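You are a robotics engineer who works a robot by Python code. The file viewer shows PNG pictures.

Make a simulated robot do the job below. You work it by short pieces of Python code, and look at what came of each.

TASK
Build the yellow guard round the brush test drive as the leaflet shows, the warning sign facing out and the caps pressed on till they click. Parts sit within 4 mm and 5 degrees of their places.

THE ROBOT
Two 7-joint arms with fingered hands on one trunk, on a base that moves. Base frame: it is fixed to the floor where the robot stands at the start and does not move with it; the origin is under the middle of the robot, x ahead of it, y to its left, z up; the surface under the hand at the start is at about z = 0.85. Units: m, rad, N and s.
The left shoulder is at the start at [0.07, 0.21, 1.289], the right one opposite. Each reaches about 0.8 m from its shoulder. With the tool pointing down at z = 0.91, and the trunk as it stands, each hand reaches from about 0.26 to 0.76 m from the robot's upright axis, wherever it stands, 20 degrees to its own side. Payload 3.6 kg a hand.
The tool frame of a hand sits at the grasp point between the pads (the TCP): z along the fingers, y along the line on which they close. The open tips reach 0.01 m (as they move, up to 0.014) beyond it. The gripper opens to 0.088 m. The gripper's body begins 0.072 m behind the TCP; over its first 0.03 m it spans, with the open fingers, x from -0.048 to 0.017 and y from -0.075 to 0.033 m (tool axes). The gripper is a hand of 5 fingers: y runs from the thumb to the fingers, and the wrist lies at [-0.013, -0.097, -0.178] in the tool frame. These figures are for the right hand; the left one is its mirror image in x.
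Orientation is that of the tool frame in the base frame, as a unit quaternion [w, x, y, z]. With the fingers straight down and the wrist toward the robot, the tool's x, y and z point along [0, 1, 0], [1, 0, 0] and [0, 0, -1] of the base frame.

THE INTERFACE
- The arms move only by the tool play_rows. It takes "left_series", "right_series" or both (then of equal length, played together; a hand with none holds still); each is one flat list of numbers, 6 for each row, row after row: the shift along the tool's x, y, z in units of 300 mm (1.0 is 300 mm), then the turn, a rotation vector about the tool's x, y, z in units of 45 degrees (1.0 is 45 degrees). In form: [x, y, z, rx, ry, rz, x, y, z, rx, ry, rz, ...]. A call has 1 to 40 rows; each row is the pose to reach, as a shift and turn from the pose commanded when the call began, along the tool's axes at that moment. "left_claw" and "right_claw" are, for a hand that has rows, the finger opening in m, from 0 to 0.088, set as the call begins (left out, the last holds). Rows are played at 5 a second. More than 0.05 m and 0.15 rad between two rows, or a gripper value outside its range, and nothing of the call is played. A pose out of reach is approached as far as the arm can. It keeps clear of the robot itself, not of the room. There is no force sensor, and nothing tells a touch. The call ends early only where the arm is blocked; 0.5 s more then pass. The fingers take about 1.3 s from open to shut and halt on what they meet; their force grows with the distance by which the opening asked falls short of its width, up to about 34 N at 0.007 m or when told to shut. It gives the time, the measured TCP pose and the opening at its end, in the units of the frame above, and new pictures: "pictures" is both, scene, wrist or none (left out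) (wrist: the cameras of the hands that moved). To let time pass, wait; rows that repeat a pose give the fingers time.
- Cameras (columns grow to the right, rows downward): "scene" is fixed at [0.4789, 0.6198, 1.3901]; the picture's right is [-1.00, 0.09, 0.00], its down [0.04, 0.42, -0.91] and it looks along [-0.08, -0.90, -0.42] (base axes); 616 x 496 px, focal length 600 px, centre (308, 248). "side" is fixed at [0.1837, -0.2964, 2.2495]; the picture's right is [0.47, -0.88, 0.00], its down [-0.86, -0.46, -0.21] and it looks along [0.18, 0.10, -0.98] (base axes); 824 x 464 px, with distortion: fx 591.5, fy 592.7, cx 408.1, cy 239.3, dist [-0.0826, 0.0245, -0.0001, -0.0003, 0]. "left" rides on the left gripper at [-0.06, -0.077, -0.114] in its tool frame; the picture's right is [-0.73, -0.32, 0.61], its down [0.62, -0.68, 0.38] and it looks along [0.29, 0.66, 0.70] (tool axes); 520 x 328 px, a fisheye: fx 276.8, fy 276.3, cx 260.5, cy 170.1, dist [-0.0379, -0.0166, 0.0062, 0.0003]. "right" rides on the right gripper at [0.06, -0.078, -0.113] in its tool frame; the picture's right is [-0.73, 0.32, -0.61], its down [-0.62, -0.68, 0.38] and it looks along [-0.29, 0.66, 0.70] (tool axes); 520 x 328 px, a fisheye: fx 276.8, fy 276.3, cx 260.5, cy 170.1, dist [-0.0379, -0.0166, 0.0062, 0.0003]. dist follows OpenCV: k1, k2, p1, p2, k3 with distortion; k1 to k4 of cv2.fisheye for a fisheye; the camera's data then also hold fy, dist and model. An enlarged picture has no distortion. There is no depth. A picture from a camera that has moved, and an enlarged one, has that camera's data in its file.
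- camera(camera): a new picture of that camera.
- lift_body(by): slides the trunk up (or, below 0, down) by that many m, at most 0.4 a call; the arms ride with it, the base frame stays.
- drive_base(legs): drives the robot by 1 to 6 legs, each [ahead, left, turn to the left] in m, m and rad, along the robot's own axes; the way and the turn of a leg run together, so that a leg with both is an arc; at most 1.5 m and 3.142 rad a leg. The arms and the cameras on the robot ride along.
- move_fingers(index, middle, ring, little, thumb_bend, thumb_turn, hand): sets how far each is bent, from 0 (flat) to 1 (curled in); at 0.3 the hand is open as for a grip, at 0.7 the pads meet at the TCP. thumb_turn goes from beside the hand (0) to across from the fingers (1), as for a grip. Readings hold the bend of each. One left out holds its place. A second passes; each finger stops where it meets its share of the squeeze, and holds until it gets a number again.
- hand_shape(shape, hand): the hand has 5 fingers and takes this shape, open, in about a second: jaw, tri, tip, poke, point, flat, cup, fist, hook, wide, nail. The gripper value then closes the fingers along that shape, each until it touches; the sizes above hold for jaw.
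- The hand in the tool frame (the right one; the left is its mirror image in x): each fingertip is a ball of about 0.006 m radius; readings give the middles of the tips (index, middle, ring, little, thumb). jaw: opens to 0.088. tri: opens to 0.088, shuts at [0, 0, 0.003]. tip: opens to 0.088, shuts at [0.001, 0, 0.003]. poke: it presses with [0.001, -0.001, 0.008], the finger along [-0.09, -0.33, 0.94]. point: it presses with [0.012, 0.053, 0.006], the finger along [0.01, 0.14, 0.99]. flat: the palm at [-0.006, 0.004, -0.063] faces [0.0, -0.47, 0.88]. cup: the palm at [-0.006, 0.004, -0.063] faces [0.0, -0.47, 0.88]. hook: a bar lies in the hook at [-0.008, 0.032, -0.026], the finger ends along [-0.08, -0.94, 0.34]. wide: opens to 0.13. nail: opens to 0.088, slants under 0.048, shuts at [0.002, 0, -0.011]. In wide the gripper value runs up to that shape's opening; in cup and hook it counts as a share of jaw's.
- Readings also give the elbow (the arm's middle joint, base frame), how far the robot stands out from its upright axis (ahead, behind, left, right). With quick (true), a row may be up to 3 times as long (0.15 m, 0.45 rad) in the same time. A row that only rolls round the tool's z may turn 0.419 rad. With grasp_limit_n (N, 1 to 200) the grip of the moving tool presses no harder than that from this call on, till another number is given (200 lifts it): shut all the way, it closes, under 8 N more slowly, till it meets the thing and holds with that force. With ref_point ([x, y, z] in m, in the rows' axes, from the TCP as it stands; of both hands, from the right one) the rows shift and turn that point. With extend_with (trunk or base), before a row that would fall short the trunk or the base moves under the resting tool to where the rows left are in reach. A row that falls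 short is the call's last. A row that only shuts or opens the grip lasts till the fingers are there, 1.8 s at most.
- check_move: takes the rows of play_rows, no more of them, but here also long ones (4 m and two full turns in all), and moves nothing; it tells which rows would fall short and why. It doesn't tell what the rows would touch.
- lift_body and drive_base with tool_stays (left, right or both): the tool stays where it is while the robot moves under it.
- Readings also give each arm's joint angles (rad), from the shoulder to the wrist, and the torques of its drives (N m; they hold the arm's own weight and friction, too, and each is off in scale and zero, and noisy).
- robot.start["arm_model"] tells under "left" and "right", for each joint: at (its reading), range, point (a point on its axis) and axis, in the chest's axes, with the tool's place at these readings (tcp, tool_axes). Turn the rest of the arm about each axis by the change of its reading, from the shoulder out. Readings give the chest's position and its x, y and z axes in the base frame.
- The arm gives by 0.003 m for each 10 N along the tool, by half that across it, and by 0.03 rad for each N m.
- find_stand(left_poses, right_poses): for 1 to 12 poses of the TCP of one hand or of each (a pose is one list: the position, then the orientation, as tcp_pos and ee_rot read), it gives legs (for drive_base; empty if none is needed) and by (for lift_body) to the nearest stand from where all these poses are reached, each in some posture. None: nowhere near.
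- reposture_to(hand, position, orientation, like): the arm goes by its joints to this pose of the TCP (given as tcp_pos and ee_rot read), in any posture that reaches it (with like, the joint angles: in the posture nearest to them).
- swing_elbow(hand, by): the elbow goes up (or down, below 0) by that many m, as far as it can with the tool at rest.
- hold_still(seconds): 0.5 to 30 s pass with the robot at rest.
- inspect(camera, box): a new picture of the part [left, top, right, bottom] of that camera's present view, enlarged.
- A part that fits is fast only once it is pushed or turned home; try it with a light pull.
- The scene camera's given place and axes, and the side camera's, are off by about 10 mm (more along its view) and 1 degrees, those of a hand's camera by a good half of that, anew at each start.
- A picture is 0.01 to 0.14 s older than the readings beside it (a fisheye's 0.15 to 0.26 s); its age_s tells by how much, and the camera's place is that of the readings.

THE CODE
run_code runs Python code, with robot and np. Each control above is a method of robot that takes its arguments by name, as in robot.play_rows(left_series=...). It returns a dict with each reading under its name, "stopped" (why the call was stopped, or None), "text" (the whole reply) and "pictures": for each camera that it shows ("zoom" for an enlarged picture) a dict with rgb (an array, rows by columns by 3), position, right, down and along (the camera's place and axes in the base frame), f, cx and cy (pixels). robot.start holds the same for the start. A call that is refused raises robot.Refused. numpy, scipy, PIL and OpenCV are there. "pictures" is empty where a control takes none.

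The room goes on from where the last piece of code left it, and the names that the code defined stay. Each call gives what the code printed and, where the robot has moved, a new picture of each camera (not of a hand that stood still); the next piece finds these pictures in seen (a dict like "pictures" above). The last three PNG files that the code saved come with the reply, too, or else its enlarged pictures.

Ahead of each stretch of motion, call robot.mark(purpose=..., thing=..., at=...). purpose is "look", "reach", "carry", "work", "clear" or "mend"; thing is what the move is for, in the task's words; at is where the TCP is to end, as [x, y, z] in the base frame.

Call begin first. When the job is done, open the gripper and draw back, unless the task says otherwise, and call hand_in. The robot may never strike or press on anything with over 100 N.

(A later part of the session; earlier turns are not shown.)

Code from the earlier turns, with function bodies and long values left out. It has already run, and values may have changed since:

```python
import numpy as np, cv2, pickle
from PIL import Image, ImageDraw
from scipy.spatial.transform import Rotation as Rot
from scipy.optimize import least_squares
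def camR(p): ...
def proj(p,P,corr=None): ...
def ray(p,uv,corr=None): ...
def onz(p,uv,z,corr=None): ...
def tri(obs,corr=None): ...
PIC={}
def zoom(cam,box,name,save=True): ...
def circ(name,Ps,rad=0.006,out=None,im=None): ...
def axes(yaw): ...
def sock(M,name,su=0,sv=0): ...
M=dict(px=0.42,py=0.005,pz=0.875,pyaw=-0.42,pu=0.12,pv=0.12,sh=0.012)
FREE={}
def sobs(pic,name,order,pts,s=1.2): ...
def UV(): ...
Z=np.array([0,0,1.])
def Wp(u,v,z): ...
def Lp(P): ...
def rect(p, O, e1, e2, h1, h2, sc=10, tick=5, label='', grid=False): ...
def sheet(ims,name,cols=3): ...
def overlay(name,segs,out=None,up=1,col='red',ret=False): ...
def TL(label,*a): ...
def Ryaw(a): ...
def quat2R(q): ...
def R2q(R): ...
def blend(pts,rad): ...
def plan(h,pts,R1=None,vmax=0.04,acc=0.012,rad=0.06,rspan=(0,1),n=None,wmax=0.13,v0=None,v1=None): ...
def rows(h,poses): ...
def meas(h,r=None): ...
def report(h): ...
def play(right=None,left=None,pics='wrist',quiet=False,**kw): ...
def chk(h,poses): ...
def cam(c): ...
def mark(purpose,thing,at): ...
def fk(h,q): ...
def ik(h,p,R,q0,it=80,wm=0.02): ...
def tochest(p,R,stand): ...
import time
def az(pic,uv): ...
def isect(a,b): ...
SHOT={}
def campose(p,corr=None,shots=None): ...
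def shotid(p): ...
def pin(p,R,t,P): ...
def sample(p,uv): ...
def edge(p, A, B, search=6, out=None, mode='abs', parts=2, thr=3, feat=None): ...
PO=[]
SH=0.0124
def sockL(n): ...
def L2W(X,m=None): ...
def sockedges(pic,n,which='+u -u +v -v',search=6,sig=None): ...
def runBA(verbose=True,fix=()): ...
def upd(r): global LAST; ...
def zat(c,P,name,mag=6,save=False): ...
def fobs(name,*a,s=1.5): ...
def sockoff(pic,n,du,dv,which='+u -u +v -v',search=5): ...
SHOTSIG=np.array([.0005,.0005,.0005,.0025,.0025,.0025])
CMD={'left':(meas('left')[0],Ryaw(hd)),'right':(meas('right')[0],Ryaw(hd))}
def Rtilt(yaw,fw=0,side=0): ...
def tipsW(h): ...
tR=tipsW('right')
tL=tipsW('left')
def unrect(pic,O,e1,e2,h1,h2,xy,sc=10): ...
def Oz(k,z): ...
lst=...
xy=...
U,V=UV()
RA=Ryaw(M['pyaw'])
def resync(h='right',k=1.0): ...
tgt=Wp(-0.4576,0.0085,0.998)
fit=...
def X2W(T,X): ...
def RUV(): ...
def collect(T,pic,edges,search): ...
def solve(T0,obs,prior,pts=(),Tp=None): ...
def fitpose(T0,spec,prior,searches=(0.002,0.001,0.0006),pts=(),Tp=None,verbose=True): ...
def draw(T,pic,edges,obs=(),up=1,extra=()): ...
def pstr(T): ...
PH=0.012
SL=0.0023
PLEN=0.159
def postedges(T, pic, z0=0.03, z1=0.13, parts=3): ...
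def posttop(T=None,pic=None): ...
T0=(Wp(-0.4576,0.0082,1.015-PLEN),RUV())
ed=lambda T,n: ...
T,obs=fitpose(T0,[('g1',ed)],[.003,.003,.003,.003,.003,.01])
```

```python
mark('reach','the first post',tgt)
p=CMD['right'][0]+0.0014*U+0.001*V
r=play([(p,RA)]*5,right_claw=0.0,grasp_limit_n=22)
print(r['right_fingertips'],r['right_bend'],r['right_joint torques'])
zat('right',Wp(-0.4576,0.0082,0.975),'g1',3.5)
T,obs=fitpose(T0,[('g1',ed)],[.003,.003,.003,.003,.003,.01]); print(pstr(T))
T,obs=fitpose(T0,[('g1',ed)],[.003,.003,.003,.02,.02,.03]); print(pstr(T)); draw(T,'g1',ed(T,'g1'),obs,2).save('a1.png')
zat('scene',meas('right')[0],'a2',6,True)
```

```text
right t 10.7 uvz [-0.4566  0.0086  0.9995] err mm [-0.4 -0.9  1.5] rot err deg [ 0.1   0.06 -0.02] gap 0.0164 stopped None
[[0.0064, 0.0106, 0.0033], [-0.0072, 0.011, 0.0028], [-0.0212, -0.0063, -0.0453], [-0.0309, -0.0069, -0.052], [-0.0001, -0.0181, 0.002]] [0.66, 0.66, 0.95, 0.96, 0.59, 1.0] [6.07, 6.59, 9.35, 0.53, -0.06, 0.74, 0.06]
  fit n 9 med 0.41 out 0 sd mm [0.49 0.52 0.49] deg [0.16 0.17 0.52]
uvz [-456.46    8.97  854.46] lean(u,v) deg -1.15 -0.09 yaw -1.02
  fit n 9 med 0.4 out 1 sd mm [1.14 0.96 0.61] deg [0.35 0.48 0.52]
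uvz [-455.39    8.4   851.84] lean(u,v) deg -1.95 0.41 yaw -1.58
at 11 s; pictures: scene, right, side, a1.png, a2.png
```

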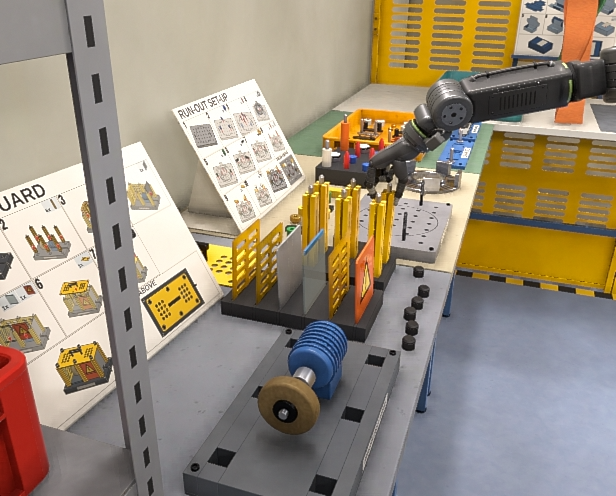

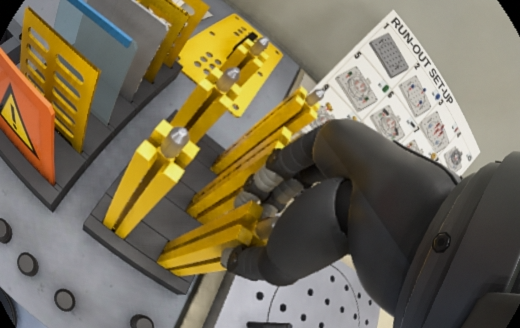

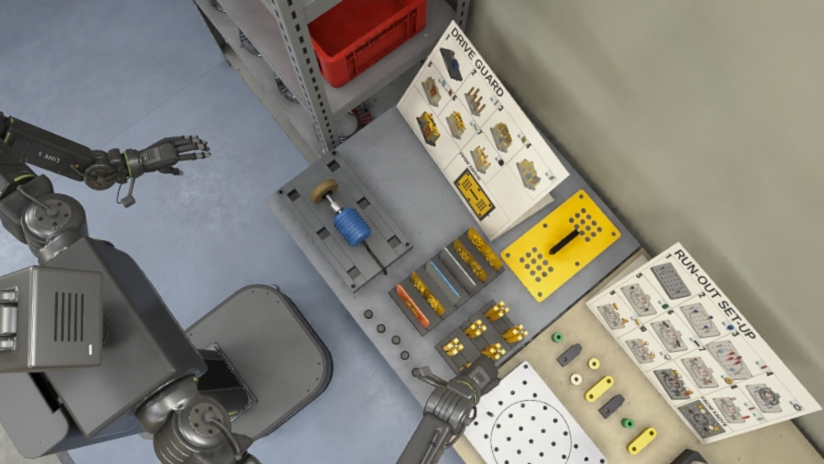

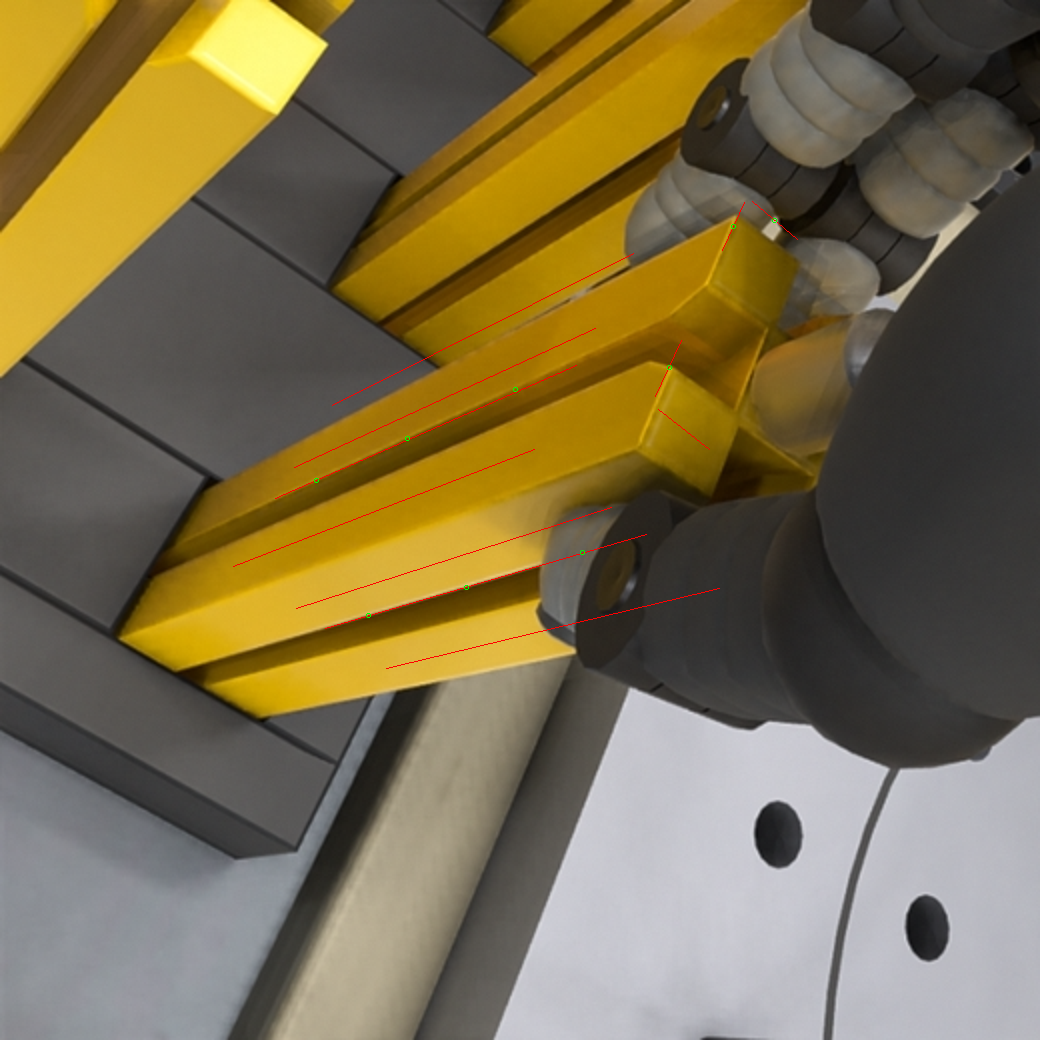

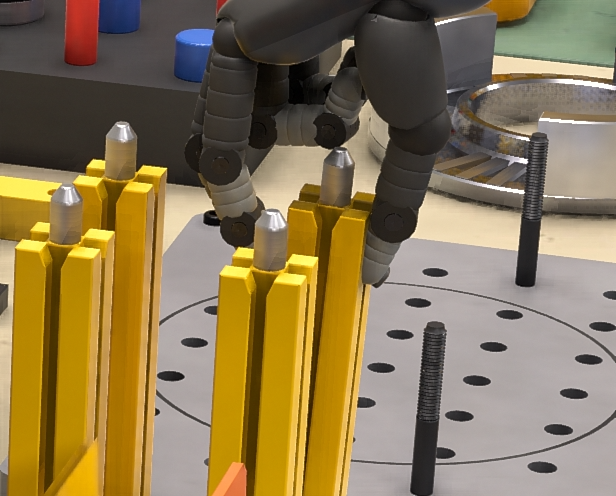

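```python
p=CMD['right'][0]+0.06*Z+0.002*V
mark('carry','the first post',p)
r=play(plan('right',[p],RA,vmax=0.02,acc=0.006))
print(r['right_fingertips'],r['right_bend'],r['right_joint torques'])
zat('right',meas('right')[0]-0.04*Z,'g1',3.5,True); zat('right',meas('right')[0]-0.14*Z,'g2',8,True)
zat('scene',meas('right')[0]-0.02*Z,'a2',5,True)
```

```text
right t 12.4 uvz [-0.4572  0.0134  1.0587] err mm [-1.   1.9  0.7] rot err deg [ 0.1   0.06 -0.02] gap 0.0105 stopped None
[[0.0063, 0.0087, 0.003], [-0.0044, 0.0102, 0.0019], [-0.0206, -0.0054, -0.055], [-0.0315, -0.0054, -0.0592], [-0.0009, -0.0141, 0.0029]] [0.68, 0.67, 1.0, 1.0, 0.61, 1.0] [6.5, 7.15, 10.44, 0.64, -0.06, 0.83, 0.09]
at 12 s; pictures: scene, right, side, g1.png, g2.png, a2.png
```

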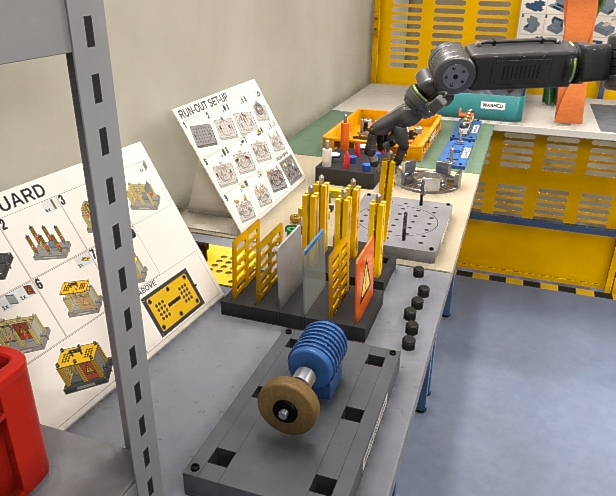

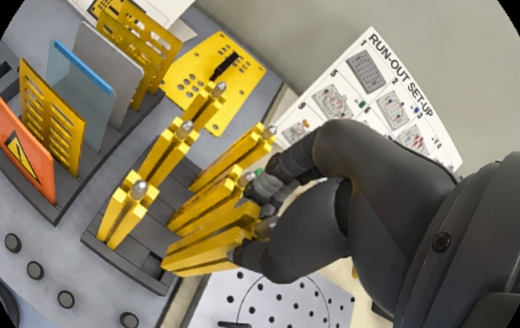

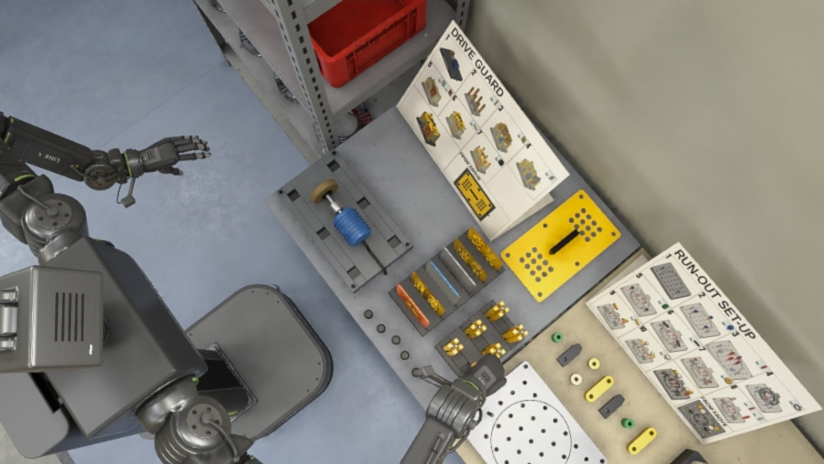

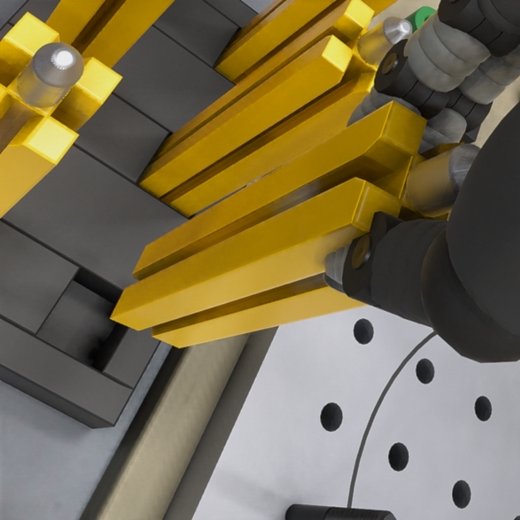

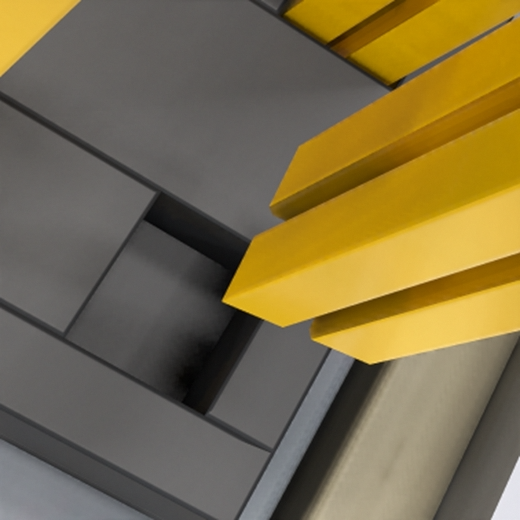

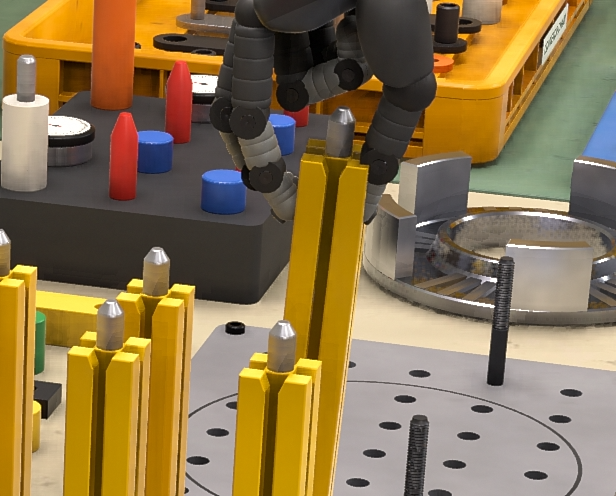

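```python
PIC['c4']=PIC['a2']
pts=[('g2',[-PH,PH,0],(224,300),2),('g2',[-PH,SL,0],(283,326),2),('g2',[-PH,-SL,0],(313,338),2),('g2',[-PH,-PH,0],(370,363),2),('g2',[-SL,PH,0],(254,238),2),('g2',[SL,PH,0],(271,205),2),('g2',[PH,PH,0],(299,146),2),
('g1',[PH,PH,PLEN],(390,102),2),('g1',[-PH,PH,PLEN],(356,226),3),('c4',[0,0,PLEN+0.0165],(344,110),2)]
pts=[(a,np.array(b),np.array(c,float),d) for a,b,c,d in pts]
T0=(Wp(-0.4576,0.0082,1.075-PLEN),RUV())
T,r_,sd=solve(T0,[],[.02,.02,.02,.2,.2,.3],pts); print(pstr(T),np.round(r_,1))
ed=lambda T,n: postedges(T,n,0.01,0.12,4)
T,obs=fitpose(T,[('g1',ed),('c4',lambda T,n:postedges(T,n,0.10,0.15,2))],[.01,.01,.01,.1,.1,.1],(0.001,0.0006),pts); print(pstr(T))
def inhand(T,h='right'):
    p,R=meas(h); return R.T@(T[0]-p),R.T@T[1]
Th=inhand(T); print(Th)
print('tips in post frame',np.round((tipsW('right')-T[0])@T[1]*1e3,1))
draw(T,'g1',ed(T,'g1')+posttop(),obs,2).save('a1.png'); draw(T,'c4',ed(T,'c4')+posttop(),obs,2).save('a2.png')
zat('right',meas('right')[0],'a3',8,True)
```

```text
uvz [-466.04   14.9   917.09] lean(u,v) deg 3.11 -3.41 yaw 6.03 [-0.2  0.3  0.4 -0.1 -0.5 -0.3 -0.  -0.6  0.6 -0.7 -0.6  1.1  0.2  0.5  0.5  0.4 -2.2 -0.  -0.7 -0.9]
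  fit n 60 med 0.44 out 2 sd mm [0.13 0.13 0.53] deg [0.08 0.06 0.21]
uvz [-465.77   14.43  918.45] lean(u,v) deg 3.32 -3.51 yaw 6.00
(array([-0.0087,  0.0013,  0.1402]), array([[ 0.1048,  0.9927,  0.059 ],
       [ 0.9929, -0.1011, -0.063 ],
       [-0.0566,  0.0652, -0.9963]]))
tips in post frame [[ 16.7   5.2 137.1]
 [ 17.1  -5.7 137.5]
 [  3.1 -23.9 194.2]
 [  2.2 -35.  197.8]
 [ -6.7   0.3 138.3]]
at 12 s; pictures: a1.png, a2.png, a3.png
```

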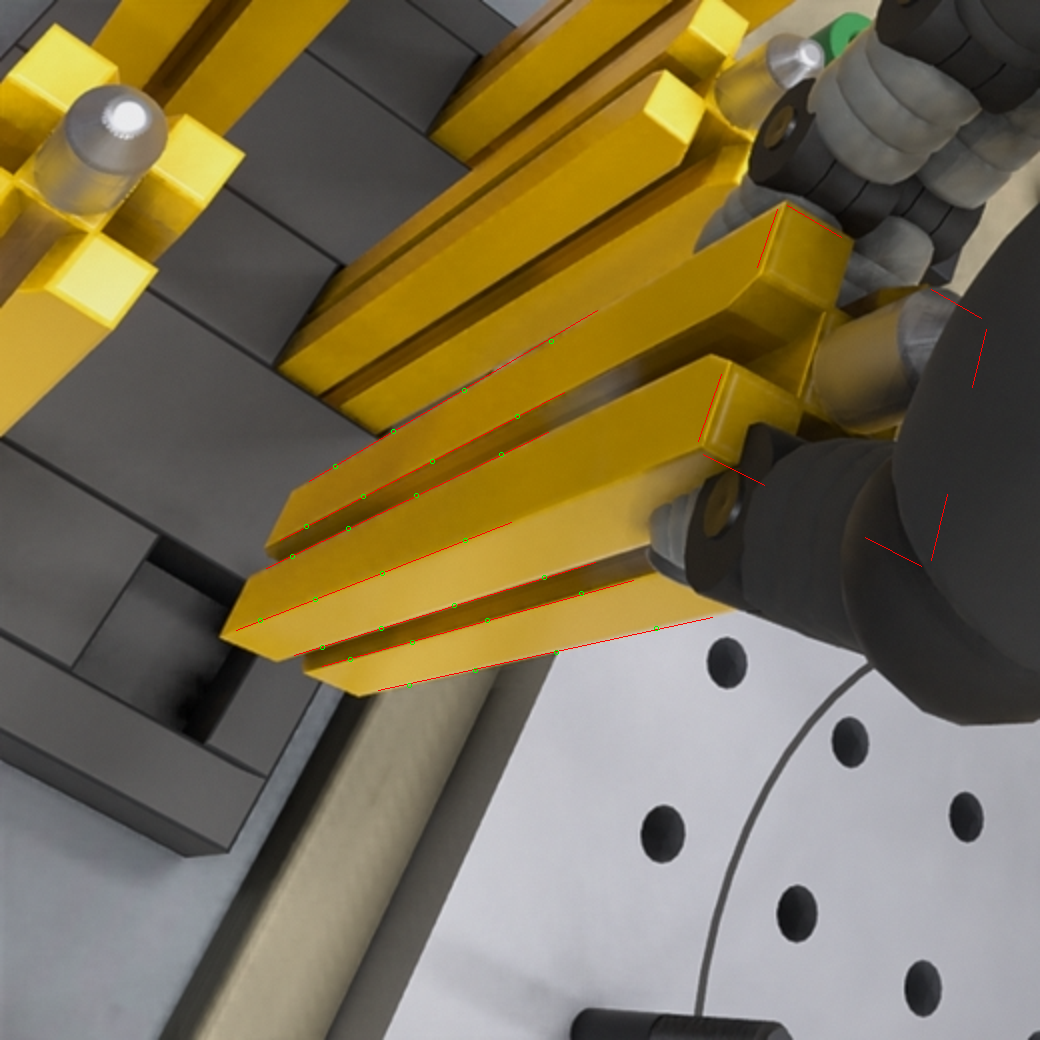

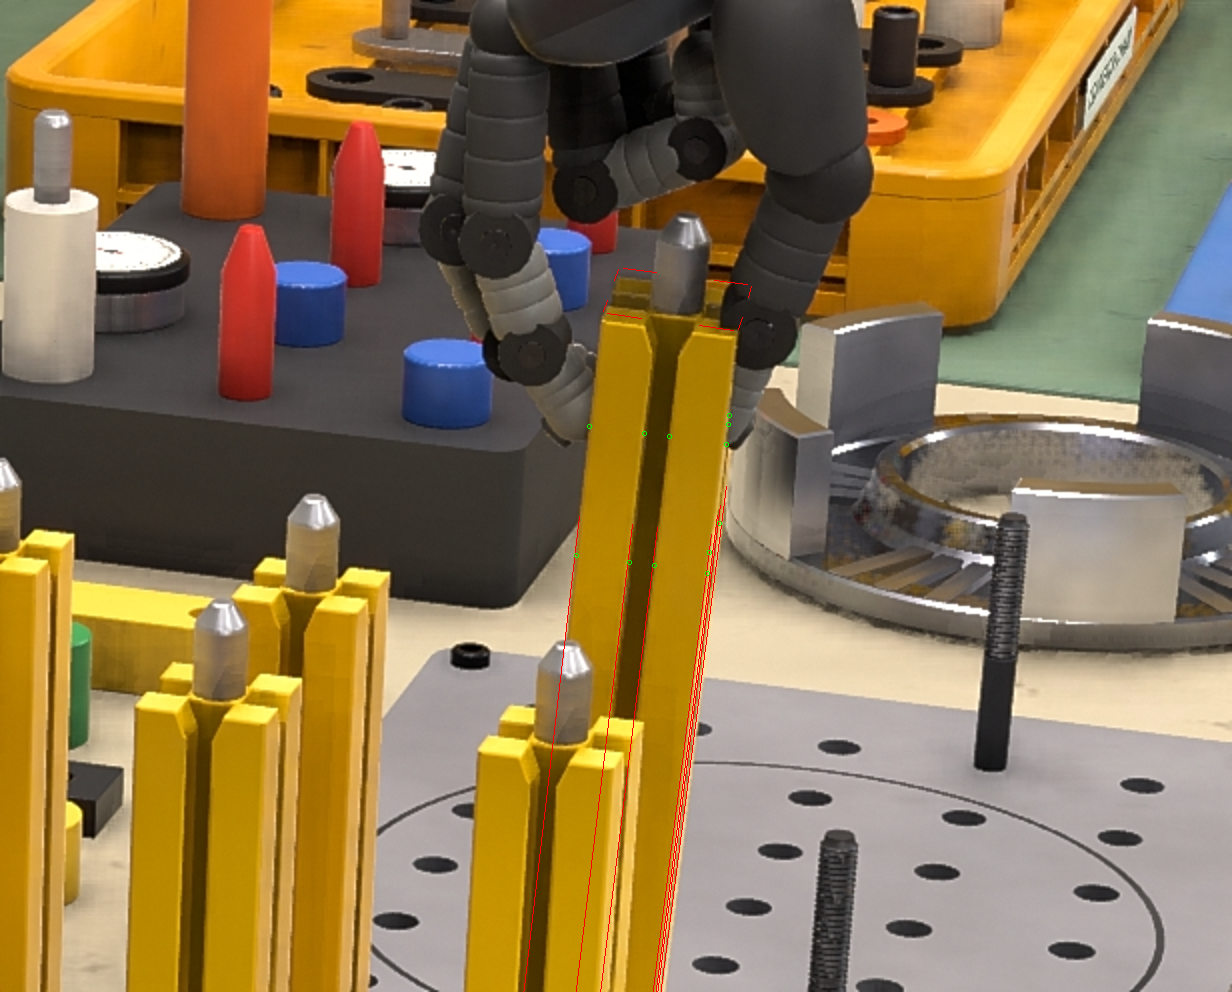

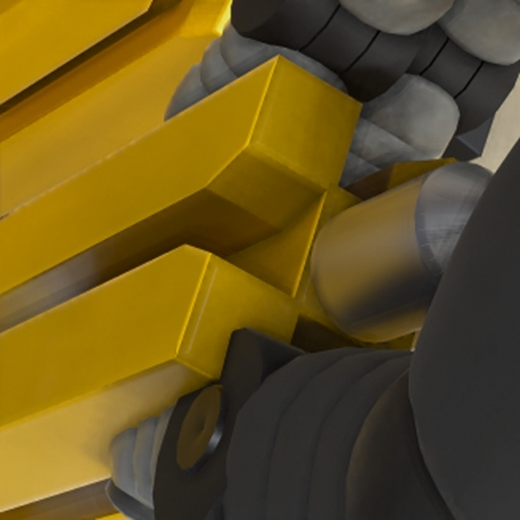

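```python
def Rz(a): return Rot.from_rotvec([0,0,a]).as_matrix()
def toolfor(Tb,Th):
    R=Tb[1]@Th[1].T; return Tb[0]-R@Th[0],R
def body(Th,h='right'):
    p,R=meas(h); return p+R@Th[0],R@Th[1]
S=sock(M,'FR'); Tb=(S+0.008*Z,Rz(np.pi/2)@RUV())
pt,Rt=toolfor(Tb,Th); print(Lp(pt))
ps=plan('right',[Wp(-0.45,-0.065,1.07),pt+0.035*Z,pt],Rt,vmax=0.035,rad=[0.05,0.03],rspan=(0.1,0.88))
print(len(ps),chk('right',ps))
mark('carry','the first post',pt)
r=play(ps)
print(r['right_fingertips'],r['right_joint angles'])
T=body(Th); print(pstr(T))
zat('right',S+0.005*Z,'g2',8,True); zat('scene',S+0.01*Z,'gc',6,True); zat('left',S+0.01*Z,'gl',8,True)
```

```text
[-0.1124 -0.0596  1.0308]
18 every row is in reach
right fingertips at the last pose, as now bent (base frame): [[0.321, -0.065, 1.028], [0.332, -0.069, 1.028], [0.343, -0.089, 1.085], [0.352, -0.094, 1.089], [0.316, -0.089, 1.03]]
right t 16.6 uvz [-0.1122 -0.0596  1.0303] err mm [ 0.2  0.  -0.5] rot err deg [ 0.15 -0.04 -0.08] gap 0.01 stopped None
[[0.0081, 0.0081, 0.0027], [-0.0087, 0.0105, 0.0024], [-0.0211, -0.0035, -0.0546], [-0.0315, -0.0054, -0.0592], [-0.0001, -0.0149, 0.0017]] [1.082, 0.784, -1.199, 1.915, 1.55, -1.185, -0.438]
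uvz [-119.87  -60.36  890.  ] lean(u,v) deg 0.04 0.15 yaw 89.92
at 17 s; pictures: scene, right, side, g2.png, gc.png, gl.png
```

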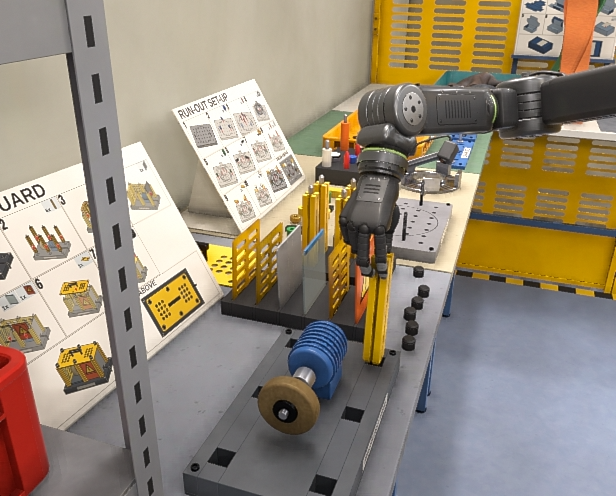

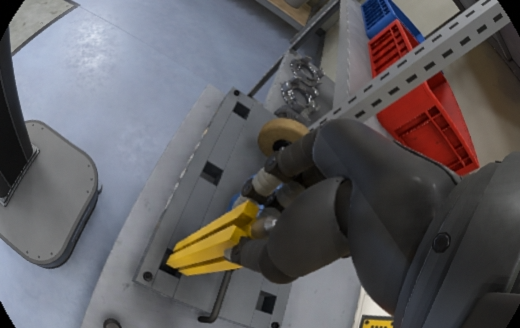

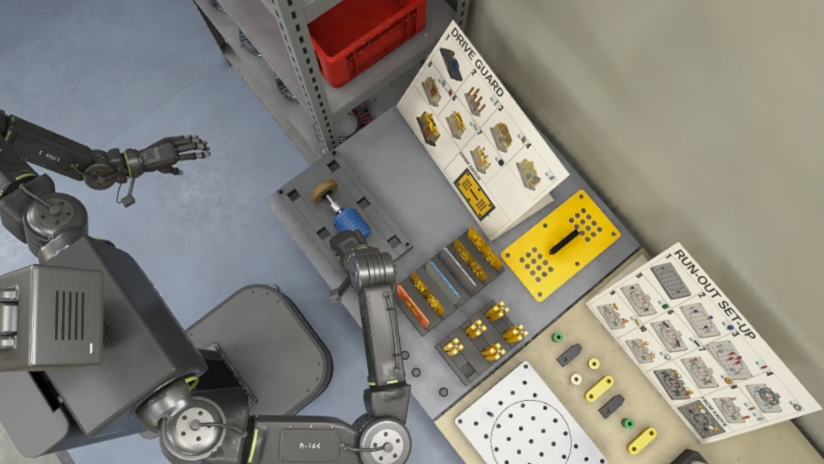

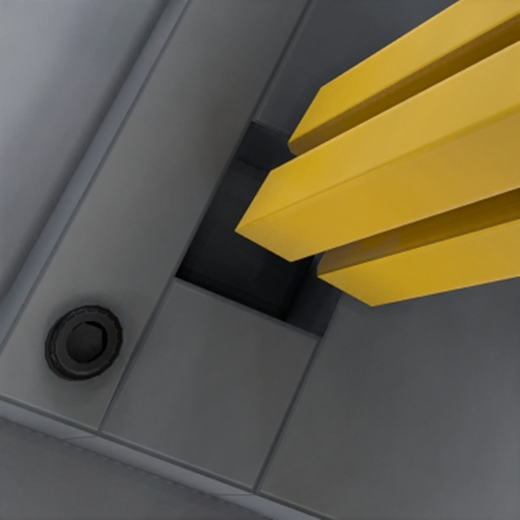

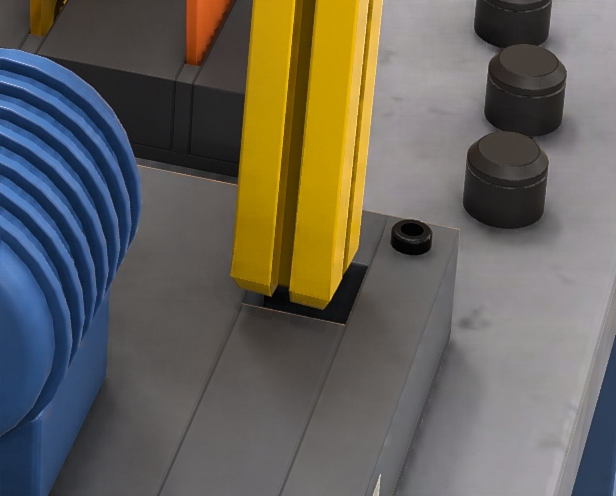

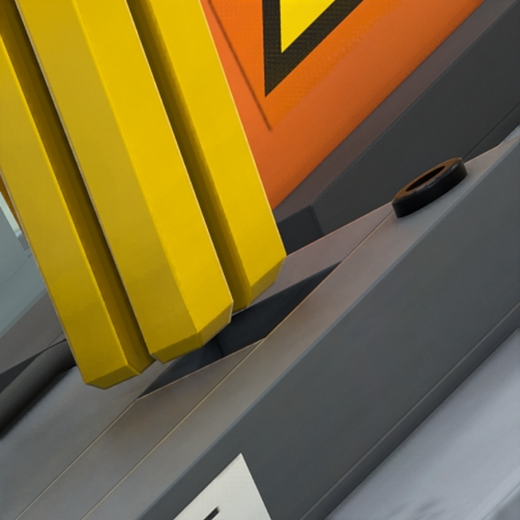

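```python
reg = r'''
def hits(c,P,T,lo,hi):
    o=T[1].T@(c-T[0]); d=T[1].T@(P-c)
    with np.errstate(all='ignore'): t1=(np.array(lo)-o)/d; t2=(np.array(hi)-o)/d
    a=np.max(np.minimum(t1,t2)); b=np.min(np.maximum(t1,t2)); return a<b and a<0.995 and b>0
PLACED={}
def postbox(T): return (T,[-0.0135,-0.0135,-0.005],[0.0135,0.0135,0.175])
def drivebox(): return [((Wp(0,0,0),RUV()),[-0.031,-0.07,0.88],[0.031,0.025,0.965]),((Wp(0,0,0),RUV()),[-0.033,0.05,0.895],[0.033,0.085,0.965])]
def visible(pic,P,boxes):
    c=campose(PIC[pic])[1]; return not any(hits(c,P,*b) for b in boxes)
def sockmodel(pic,names,boxes):
    E=[]
    for n in names:
        c=sockL(n)[[1,0,2]]
        for o in ([1.,0,0],[-1.,0,0],[0,1.,0],[0,-1.,0]):
            o=np.array(o); t=np.array([o[1],o[0],0])
            for a,b in((-0.0105,-0.001),(0.001,0.0105)):
                A=c+o*SH+t*a; B=c+o*SH+t*b
                if all(visible(pic,X2W(TPL(),X),boxes) for X in(A,B,(A+B)/2)): E.append((A,B,dict(out=o,mode='up',parts=1,thr=2.0)))
    return E
def TPL(): return (np.array([M['px'],M['py'],M['pz']]),RUV())
def register(spec,T=None,searches=(0.002,0.0008),verbose=True):
    # spec: [(pic,edges)] all of one shot; edges in the frame T (the plate)
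    T=TPL() if T is None else T
    sid=shotid(PIC[spec[0][0]]); SHOT.setdefault(sid,np.zeros(6)); x=SHOT[sid].copy()
    for sr in searches:
        obs=[o for n,ed in spec for o in collect(T,n,ed,sr)]
        def res(x):
            cp={n:campose(PIC[n],None,{sid:x}) for n,_ in spec}; r=[]
            for n,A,B,uv,s in obs:
                a,b=pin(PIC[n],*cp[n],X2W(T,[A,B])); d=(b-a)/np.linalg.norm(b-a); r.append(((uv-a)[0]*d[1]-(uv-a)[1]*d[0])/max(s,0.8))
            return np.r_[r,x/(SHOTSIG*1.3)]
        s=least_squares(res,x,loss='soft_l1',x_scale=1e-3); x=s.x; SHOT[sid]=x
    if verbose: print('  reg',sid[0],len(obs),'mm',np.round(x[:3]*1e3,1),'deg',np.round(np.degrees(x[3:]),2),'med',round(float(np.median(np.abs(s.fun[:-6]))),2) if obs else None)
    return obs
def postfoot(T,pic):
    c=T[1].T@(campose(PIC[pic])[1]-T[0]); E=[]
    for s in(-1,1):
        for a,b in((-0.011,-0.0033),(0.0033,0.011)):
            if c[0]*s>PH+0.01: E.append(([s*PH,a,0],[s*PH,b,0],dict(parts=1)))
            if c[1]*s>PH+0.01: E.append(([a,s*PH,0],[b,s*PH,0],dict(parts=1)))
    return E
def vis(T,pic,E,boxes):
    return [e for e in E if all(visible(pic,X2W(T,X),boxes) for X in(e[0],e[1],(np.array(e[0])+e[1])/2))]
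def postlow(T,pic,zs):
    E=[]
    for z0,z1 in zip(zs[:-1],zs[1:]): E+=postedges(T,pic,z0,z1,1)
    return E
'''
open('/workdir/reg.py','w').write(reg); exec(reg)
zat('right',meas('right')[0]-0.04*Z,'g1',3.5); zat('scene',S+0.09*Z,'gc2',6)
for n in['FM','BR']: zat('right',sock(M,n),'gr'+n,10)
zat('left',sock(M,'FM'),'glFM',10); zat('left',sock(M,'FL'),'glFL',10)
T=body(Th); bx=[postbox(T)]+drivebox()
o1=register([('g2',sockmodel('g2',['FR'],bx)),('grFM',sockmodel('grFM',['FM'],bx)),('grBR',sockmodel('grBR',['BR'],bx))])
o2=register([('gl',sockmodel('gl',['FR'],bx)),('glFM',sockmodel('glFM',['FM'],bx)),('glFL',sockmodel('glFL',['FL'],bx))])
spec=[('g1',lambda T,n:postlow(T,n,[.04,.07,.1,.12])),('g2',lambda T,n:postlow(T,n,[.003,.02,.04])+postfoot(T,n)),('gc',lambda T,n:postlow(T,n,[.003,.025,.05])+postfoot(T,n)),('gc2',lambda T,n:postlow(T,n,[.05,.08,.11])),('gl',lambda T,n:postlow(T,n,[.003,.02,.04])+postfoot(T,n))]
for k in([1,0],[1,0,2,3],[1,0,2,3,4]):
    Tn,obs=fitpose(T,[spec[i] for i in k],[.003,.003,.003,.03,.03,.05],(0.003,0.0015,0.0007)); print(pstr(Tn))
def sq(n,h=SH): return [L2W(sockL(n)+np.array([a*h,b*h,0])) for a,b in[(1,1),(1,-1),(-1,-1),(-1,1),(1,1)]]
for i,n in enumerate(['g2','gc','gl']): draw(Tn,n,dict(spec)[n](Tn,n),obs+o1+o2,1.6,[sq('FR')]).save('a%d.png'%i)
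```

```text
reg right 16 mm [-0.6  0.4  0.3] deg [-0.12 -0.24  0.19] med 0.14
  reg left 20 mm [-0.2  1.  -0.5] deg [ 0.05  0.01 -0.03] med 0.32
  fit n 12 med 0.93 out 2 sd mm [0.42 0.41 2.78] deg [0.27 0.38 0.41]
uvz [-121.13  -57.08  890.56] lean(u,v) deg 1.72 -1.83 yaw 87.08
  fit n 46 med 0.7 out 6 sd mm [0.14 0.04 0.16] deg [0.04 0.09 0.19]
uvz [-120.54  -57.    888.14] lean(u,v) deg 1.80 -1.39 yaw 86.18
  fit n 35 med 1.47 out 12 sd mm [0.06 0.06 0.09] deg [0.07 0.1  0.26]
uvz [-121.35  -58.28  890.37] lean(u,v) deg 3.02 -0.22 yaw 90.22
at 17 s; pictures: a0.png, a1.png, a2.png
```

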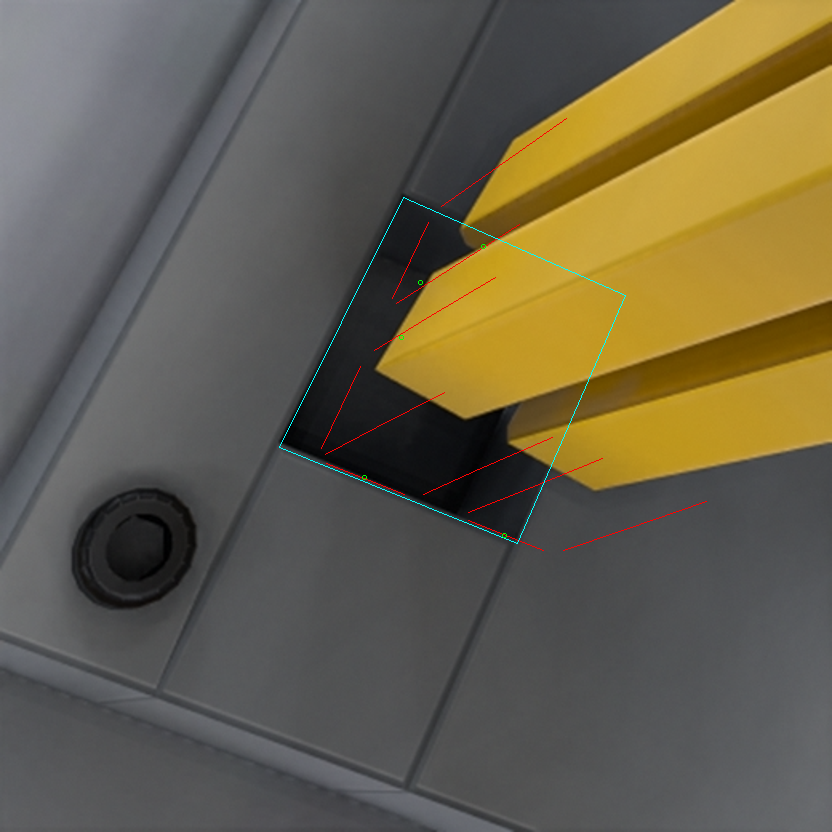

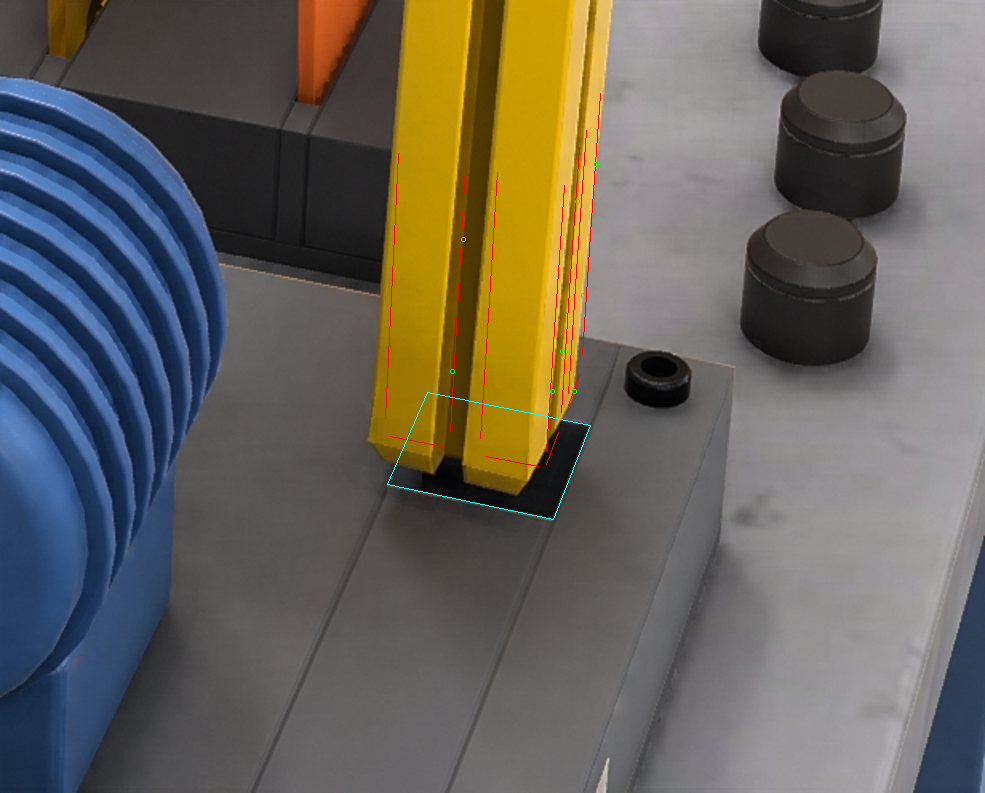

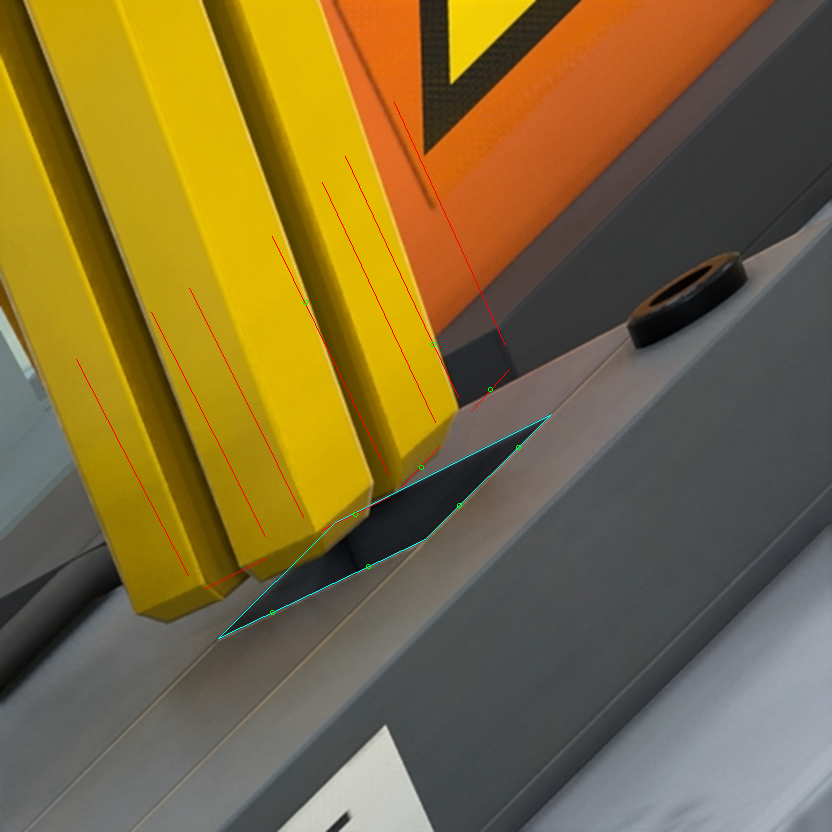

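```python
cem = r'''
def gradimg(p,sig):
    k=('_gr',sig)
    if k not in p:
        I=cv2.GaussianBlur(p['rgb'].astype(np.float32),(0,0),sig)
        p[k]=(cv2.Sobel(I,cv2.CV_32F,1,0,ksize=3)*sig/8,cv2.Sobel(I,cv2.CV_32F,0,1,ksize=3)*sig/8)
    return p[k]
def search(T0,spec,sd,pivot,N=1500,it=9,seed=0):
    rng=np.random.default_rng(seed); sd0=np.array(sd,float); mu=np.zeros(6); C=np.diag(sd0**2); pivot=np.array(pivot,float)
    D=[]
    for n,ed in spec:
        E=ed(T0,n) if callable(ed) else ed
        if not E: continue
        A=np.array([e[0] for e in E],float); B=np.array([e[1] for e in E],float)
        w=np.array([.15,.5,.85]); P=(A[:,None]+w[None,:,None]*(B-A)[:,None]).reshape(-1,3); d=np.repeat((B-A)/np.linalg.norm(B-A,axis=1)[:,None],3,0)
        R,t=campose(PIC[n]); D.append((PIC[n],P,d,R,t,np.linalg.norm(X2W(T0,P.mean(0))-t)/PIC[n]['f']))
    best=None
    for k in range(it):
        x=rng.multivariate_normal(mu,C,N if k<3 else N//3)
        if best is not None: x[0]=best
        Rm=T0[1]@Rot.from_rotvec(x[:,3:]).as_matrix(); o=T0[0]+(pivot+x[:,:3])@T0[1].T-Rm@pivot
        sc=-0.15*((x/sd0)**2).sum(1); bl=[.0012,.001,.0008,.0006,.0005,.0004,.0003,.0003,.0002][min(k,8)]
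        for p,P,d,R,t,mmpx in D:
            gx,gy=gradimg(p,round(max(1,bl/mmpx),1)); H,W=gx.shape[:2]
            def pr(Q):
                X=(np.einsum('nij,mj->nmi',Rm,Q)+o[:,None]-t)@R; return np.stack([p['f']*X[...,0]/X[...,2]+p['cx'],p['f']*X[...,1]/X[...,2]+p['cy']],-1)
            a=pr(P); b=pr(P+1e-3*d)-a; b/=np.linalg.norm(b,axis=-1)[...,None]
            i=np.floor(a).astype(int); ok=(i[...,0]>=0)&(i[...,0]<W)&(i[...,1]>=0)&(i[...,1]<H); ix=np.clip(i[...,0],0,W-1); iy=np.clip(i[...,1],0,H-1)
            g=np.linalg.norm(gx[iy,ix]*b[...,1:2]-gy[iy,ix]*b[...,0:1],axis=-1)
            sc=sc+(np.sqrt(g/20)*ok).sum(1)/3
        i=np.argsort(-sc)[:max(12,len(x)//30)]; best=x[i[0]]; mu=0.5*x[i].mean(0)+0.5*best; C=np.cov(x[i].T)*1.1+np.diag((sd0*0.02)**2)
    return (o[i[0]],Rm[i[0]])
'''
open('/workdir/cem.py','w').write(cem); exec(cem)
t0=time.time()
Ts=search(T,spec,[.002,.002,.002,.05,.05,.07],[0,0,0.138]); print(pstr(Ts),time.time()-t0)
for k in([1,0],[1,0,2,3],[1,0,2,3,4]):
    Tn,obs=fitpose(Ts,[spec[i] for i in k],[.003,.003,.003,.03,.03,.05],(0.001,0.0007)); print(pstr(Tn))
print('tips in post frame',np.round((tipsW('right')-Tn[0])@Tn[1]*1e3,1)[[0,1,4]])
sheet([draw(Tn,n,dict(spec)[n](Tn,n)+posttop(),obs,1,[sq('FR')]) for n in['g2','gc','gl','g1','gc2']],'a1')
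```

```text
uvz [-113.97  -55.92  892.31] lean(u,v) deg -1.92 -2.15 yaw 84.44 3.487370252609253
  fit n 38 med 0.33 out 1 sd mm [0.12 0.1  0.79] deg [0.11 0.12 0.15]
uvz [-113.98  -56.03  892.54] lean(u,v) deg -1.65 -1.79 yaw 84.14
  fit n 52 med 0.96 out 7 sd mm [0.05 0.05 0.16] deg [0.07 0.08 0.17]
uvz [-113.87  -55.89  892.1 ] lean(u,v) deg -2.06 -2.30 yaw 84.25
  fit n 65 med 0.38 out 6 sd mm [0.03 0.03 0.06] deg [0.04 0.05 0.13]
uvz [-113.97  -56.03  892.38] lean(u,v) deg -1.69 -1.84 yaw 84.19
tips in post frame [[ 13.7   8.  135.1]
 [ 16.   -8.7 133.7]
 [ -9.1  -0.2 137.6]]
at 17 s; pictures: a1.png
```

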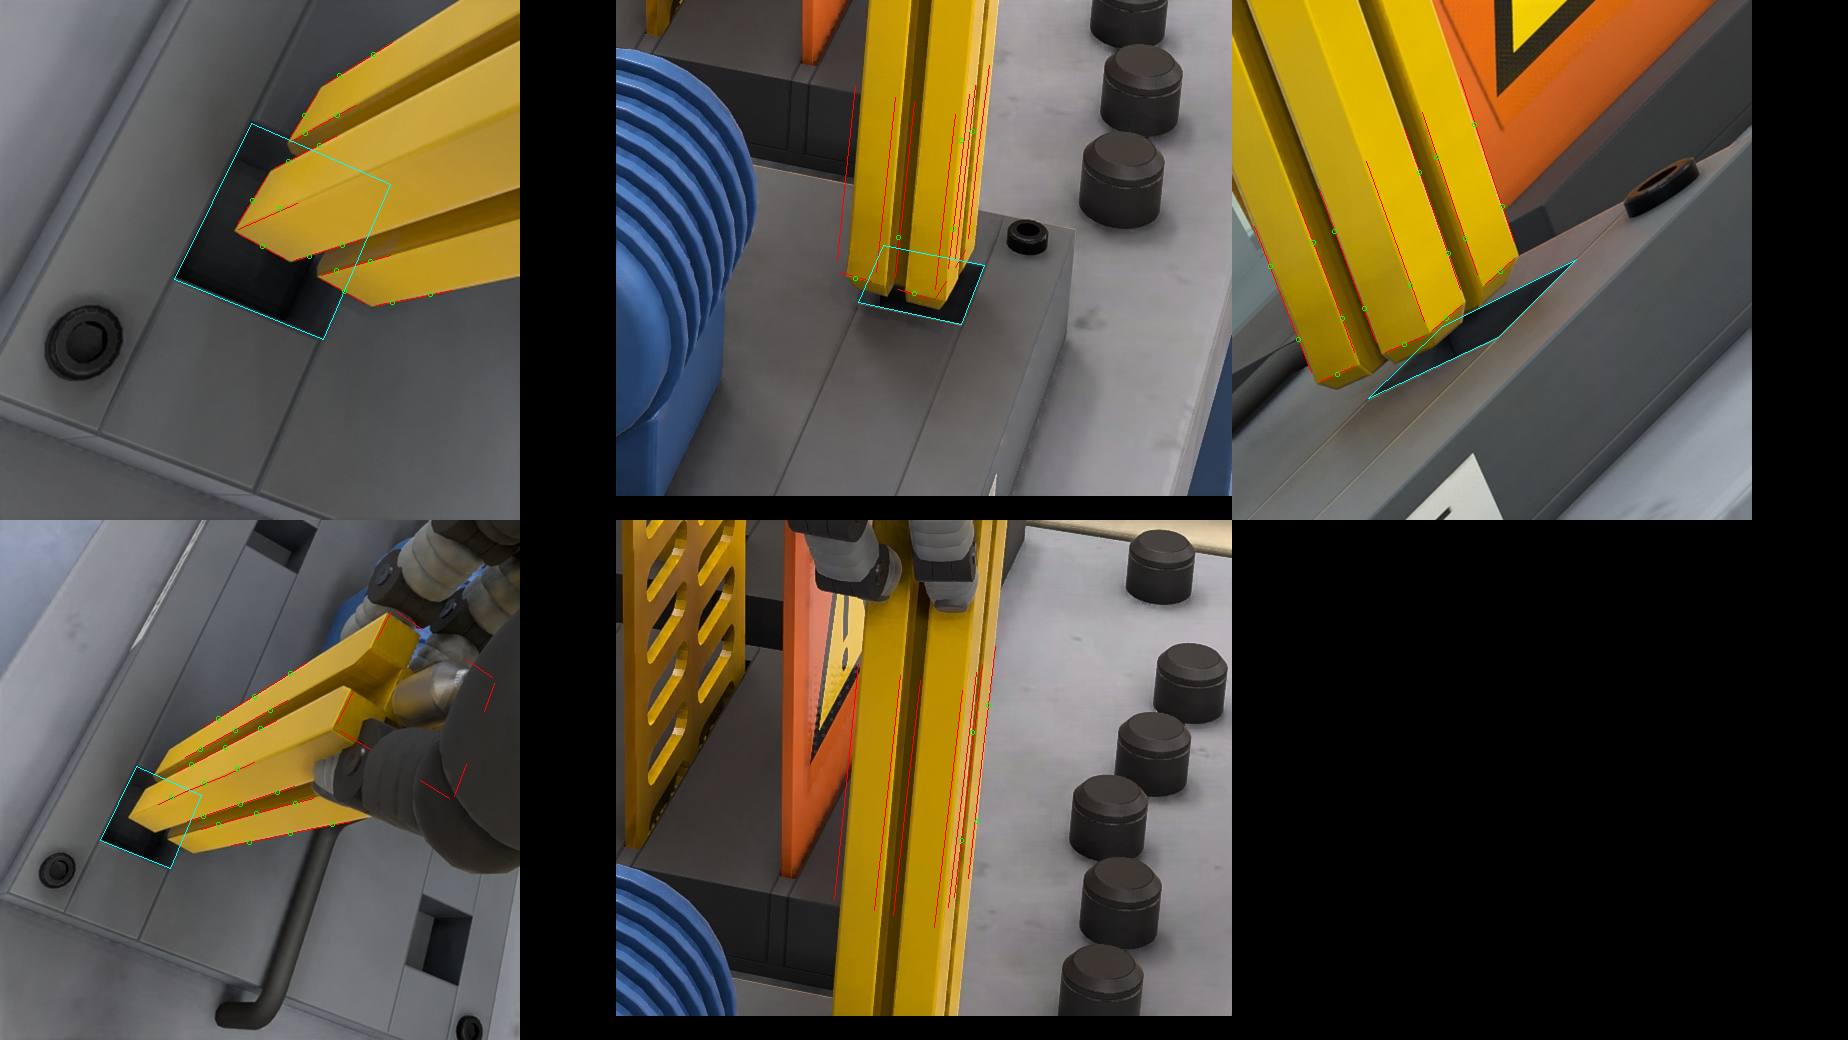

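```python
for i in range(2):
    r=robot.hold_still(seconds=0.5); upd(r); print(r['clock'],r['right_finger_gap'],np.array(r['right_fingertips'])[[0,1,4]].ravel(),r['right_tcp_pos'])
    zat('right',S+0.005*Z,'g2',8); zat('scene',S+0.01*Z,'gc',6); zat('left',S+0.01*Z,'gl',8); zat('right',meas('right')[0]-0.04*Z,'g1',3.5)
    Ts=search(Tn,[spec[k] for k in(0,1)],[.001,.001,.001,.03,.03,.05],[0,0,0.138])
    Tn,obs=fitpose(Ts,[spec[k] for k in(0,1)],[.003,.003,.003,.03,.03,.05],(0.001,0.0007)); print(pstr(Tn))
    sheet([draw(Tn,n,dict(spec)[n](Tn,n),obs,1,[sq('FR')]) for n in['g2','gc','gl']],'a%d'%i)
```

```text
17.1 0.0099 [ 0.0083  0.0098  0.0019 -0.0087  0.0105  0.0024 -0.0001 -0.0149  0.0017] [0.3217, -0.074, 1.0316]
  fit n 38 med 0.25 out 1 sd mm [0.12 0.11 0.77] deg [0.12 0.12 0.15]
uvz [-113.38  -59.22  894.07] lean(u,v) deg -1.34 -0.89 yaw 87.09
17.6 0.0099 [ 0.0083  0.0098  0.0019 -0.0087  0.0105  0.0024 -0.0001 -0.0149  0.0017] [0.3217, -0.074, 1.0317]
  fit n 39 med 0.38 out 2 sd mm [0.12 0.12 0.78] deg [0.12 0.12 0.16]
uvz [-113.49  -59.19  894.23] lean(u,v) deg -1.32 -0.88 yaw 87.02
at 18 s; pictures: scene, side, a0.png, a1.png
```

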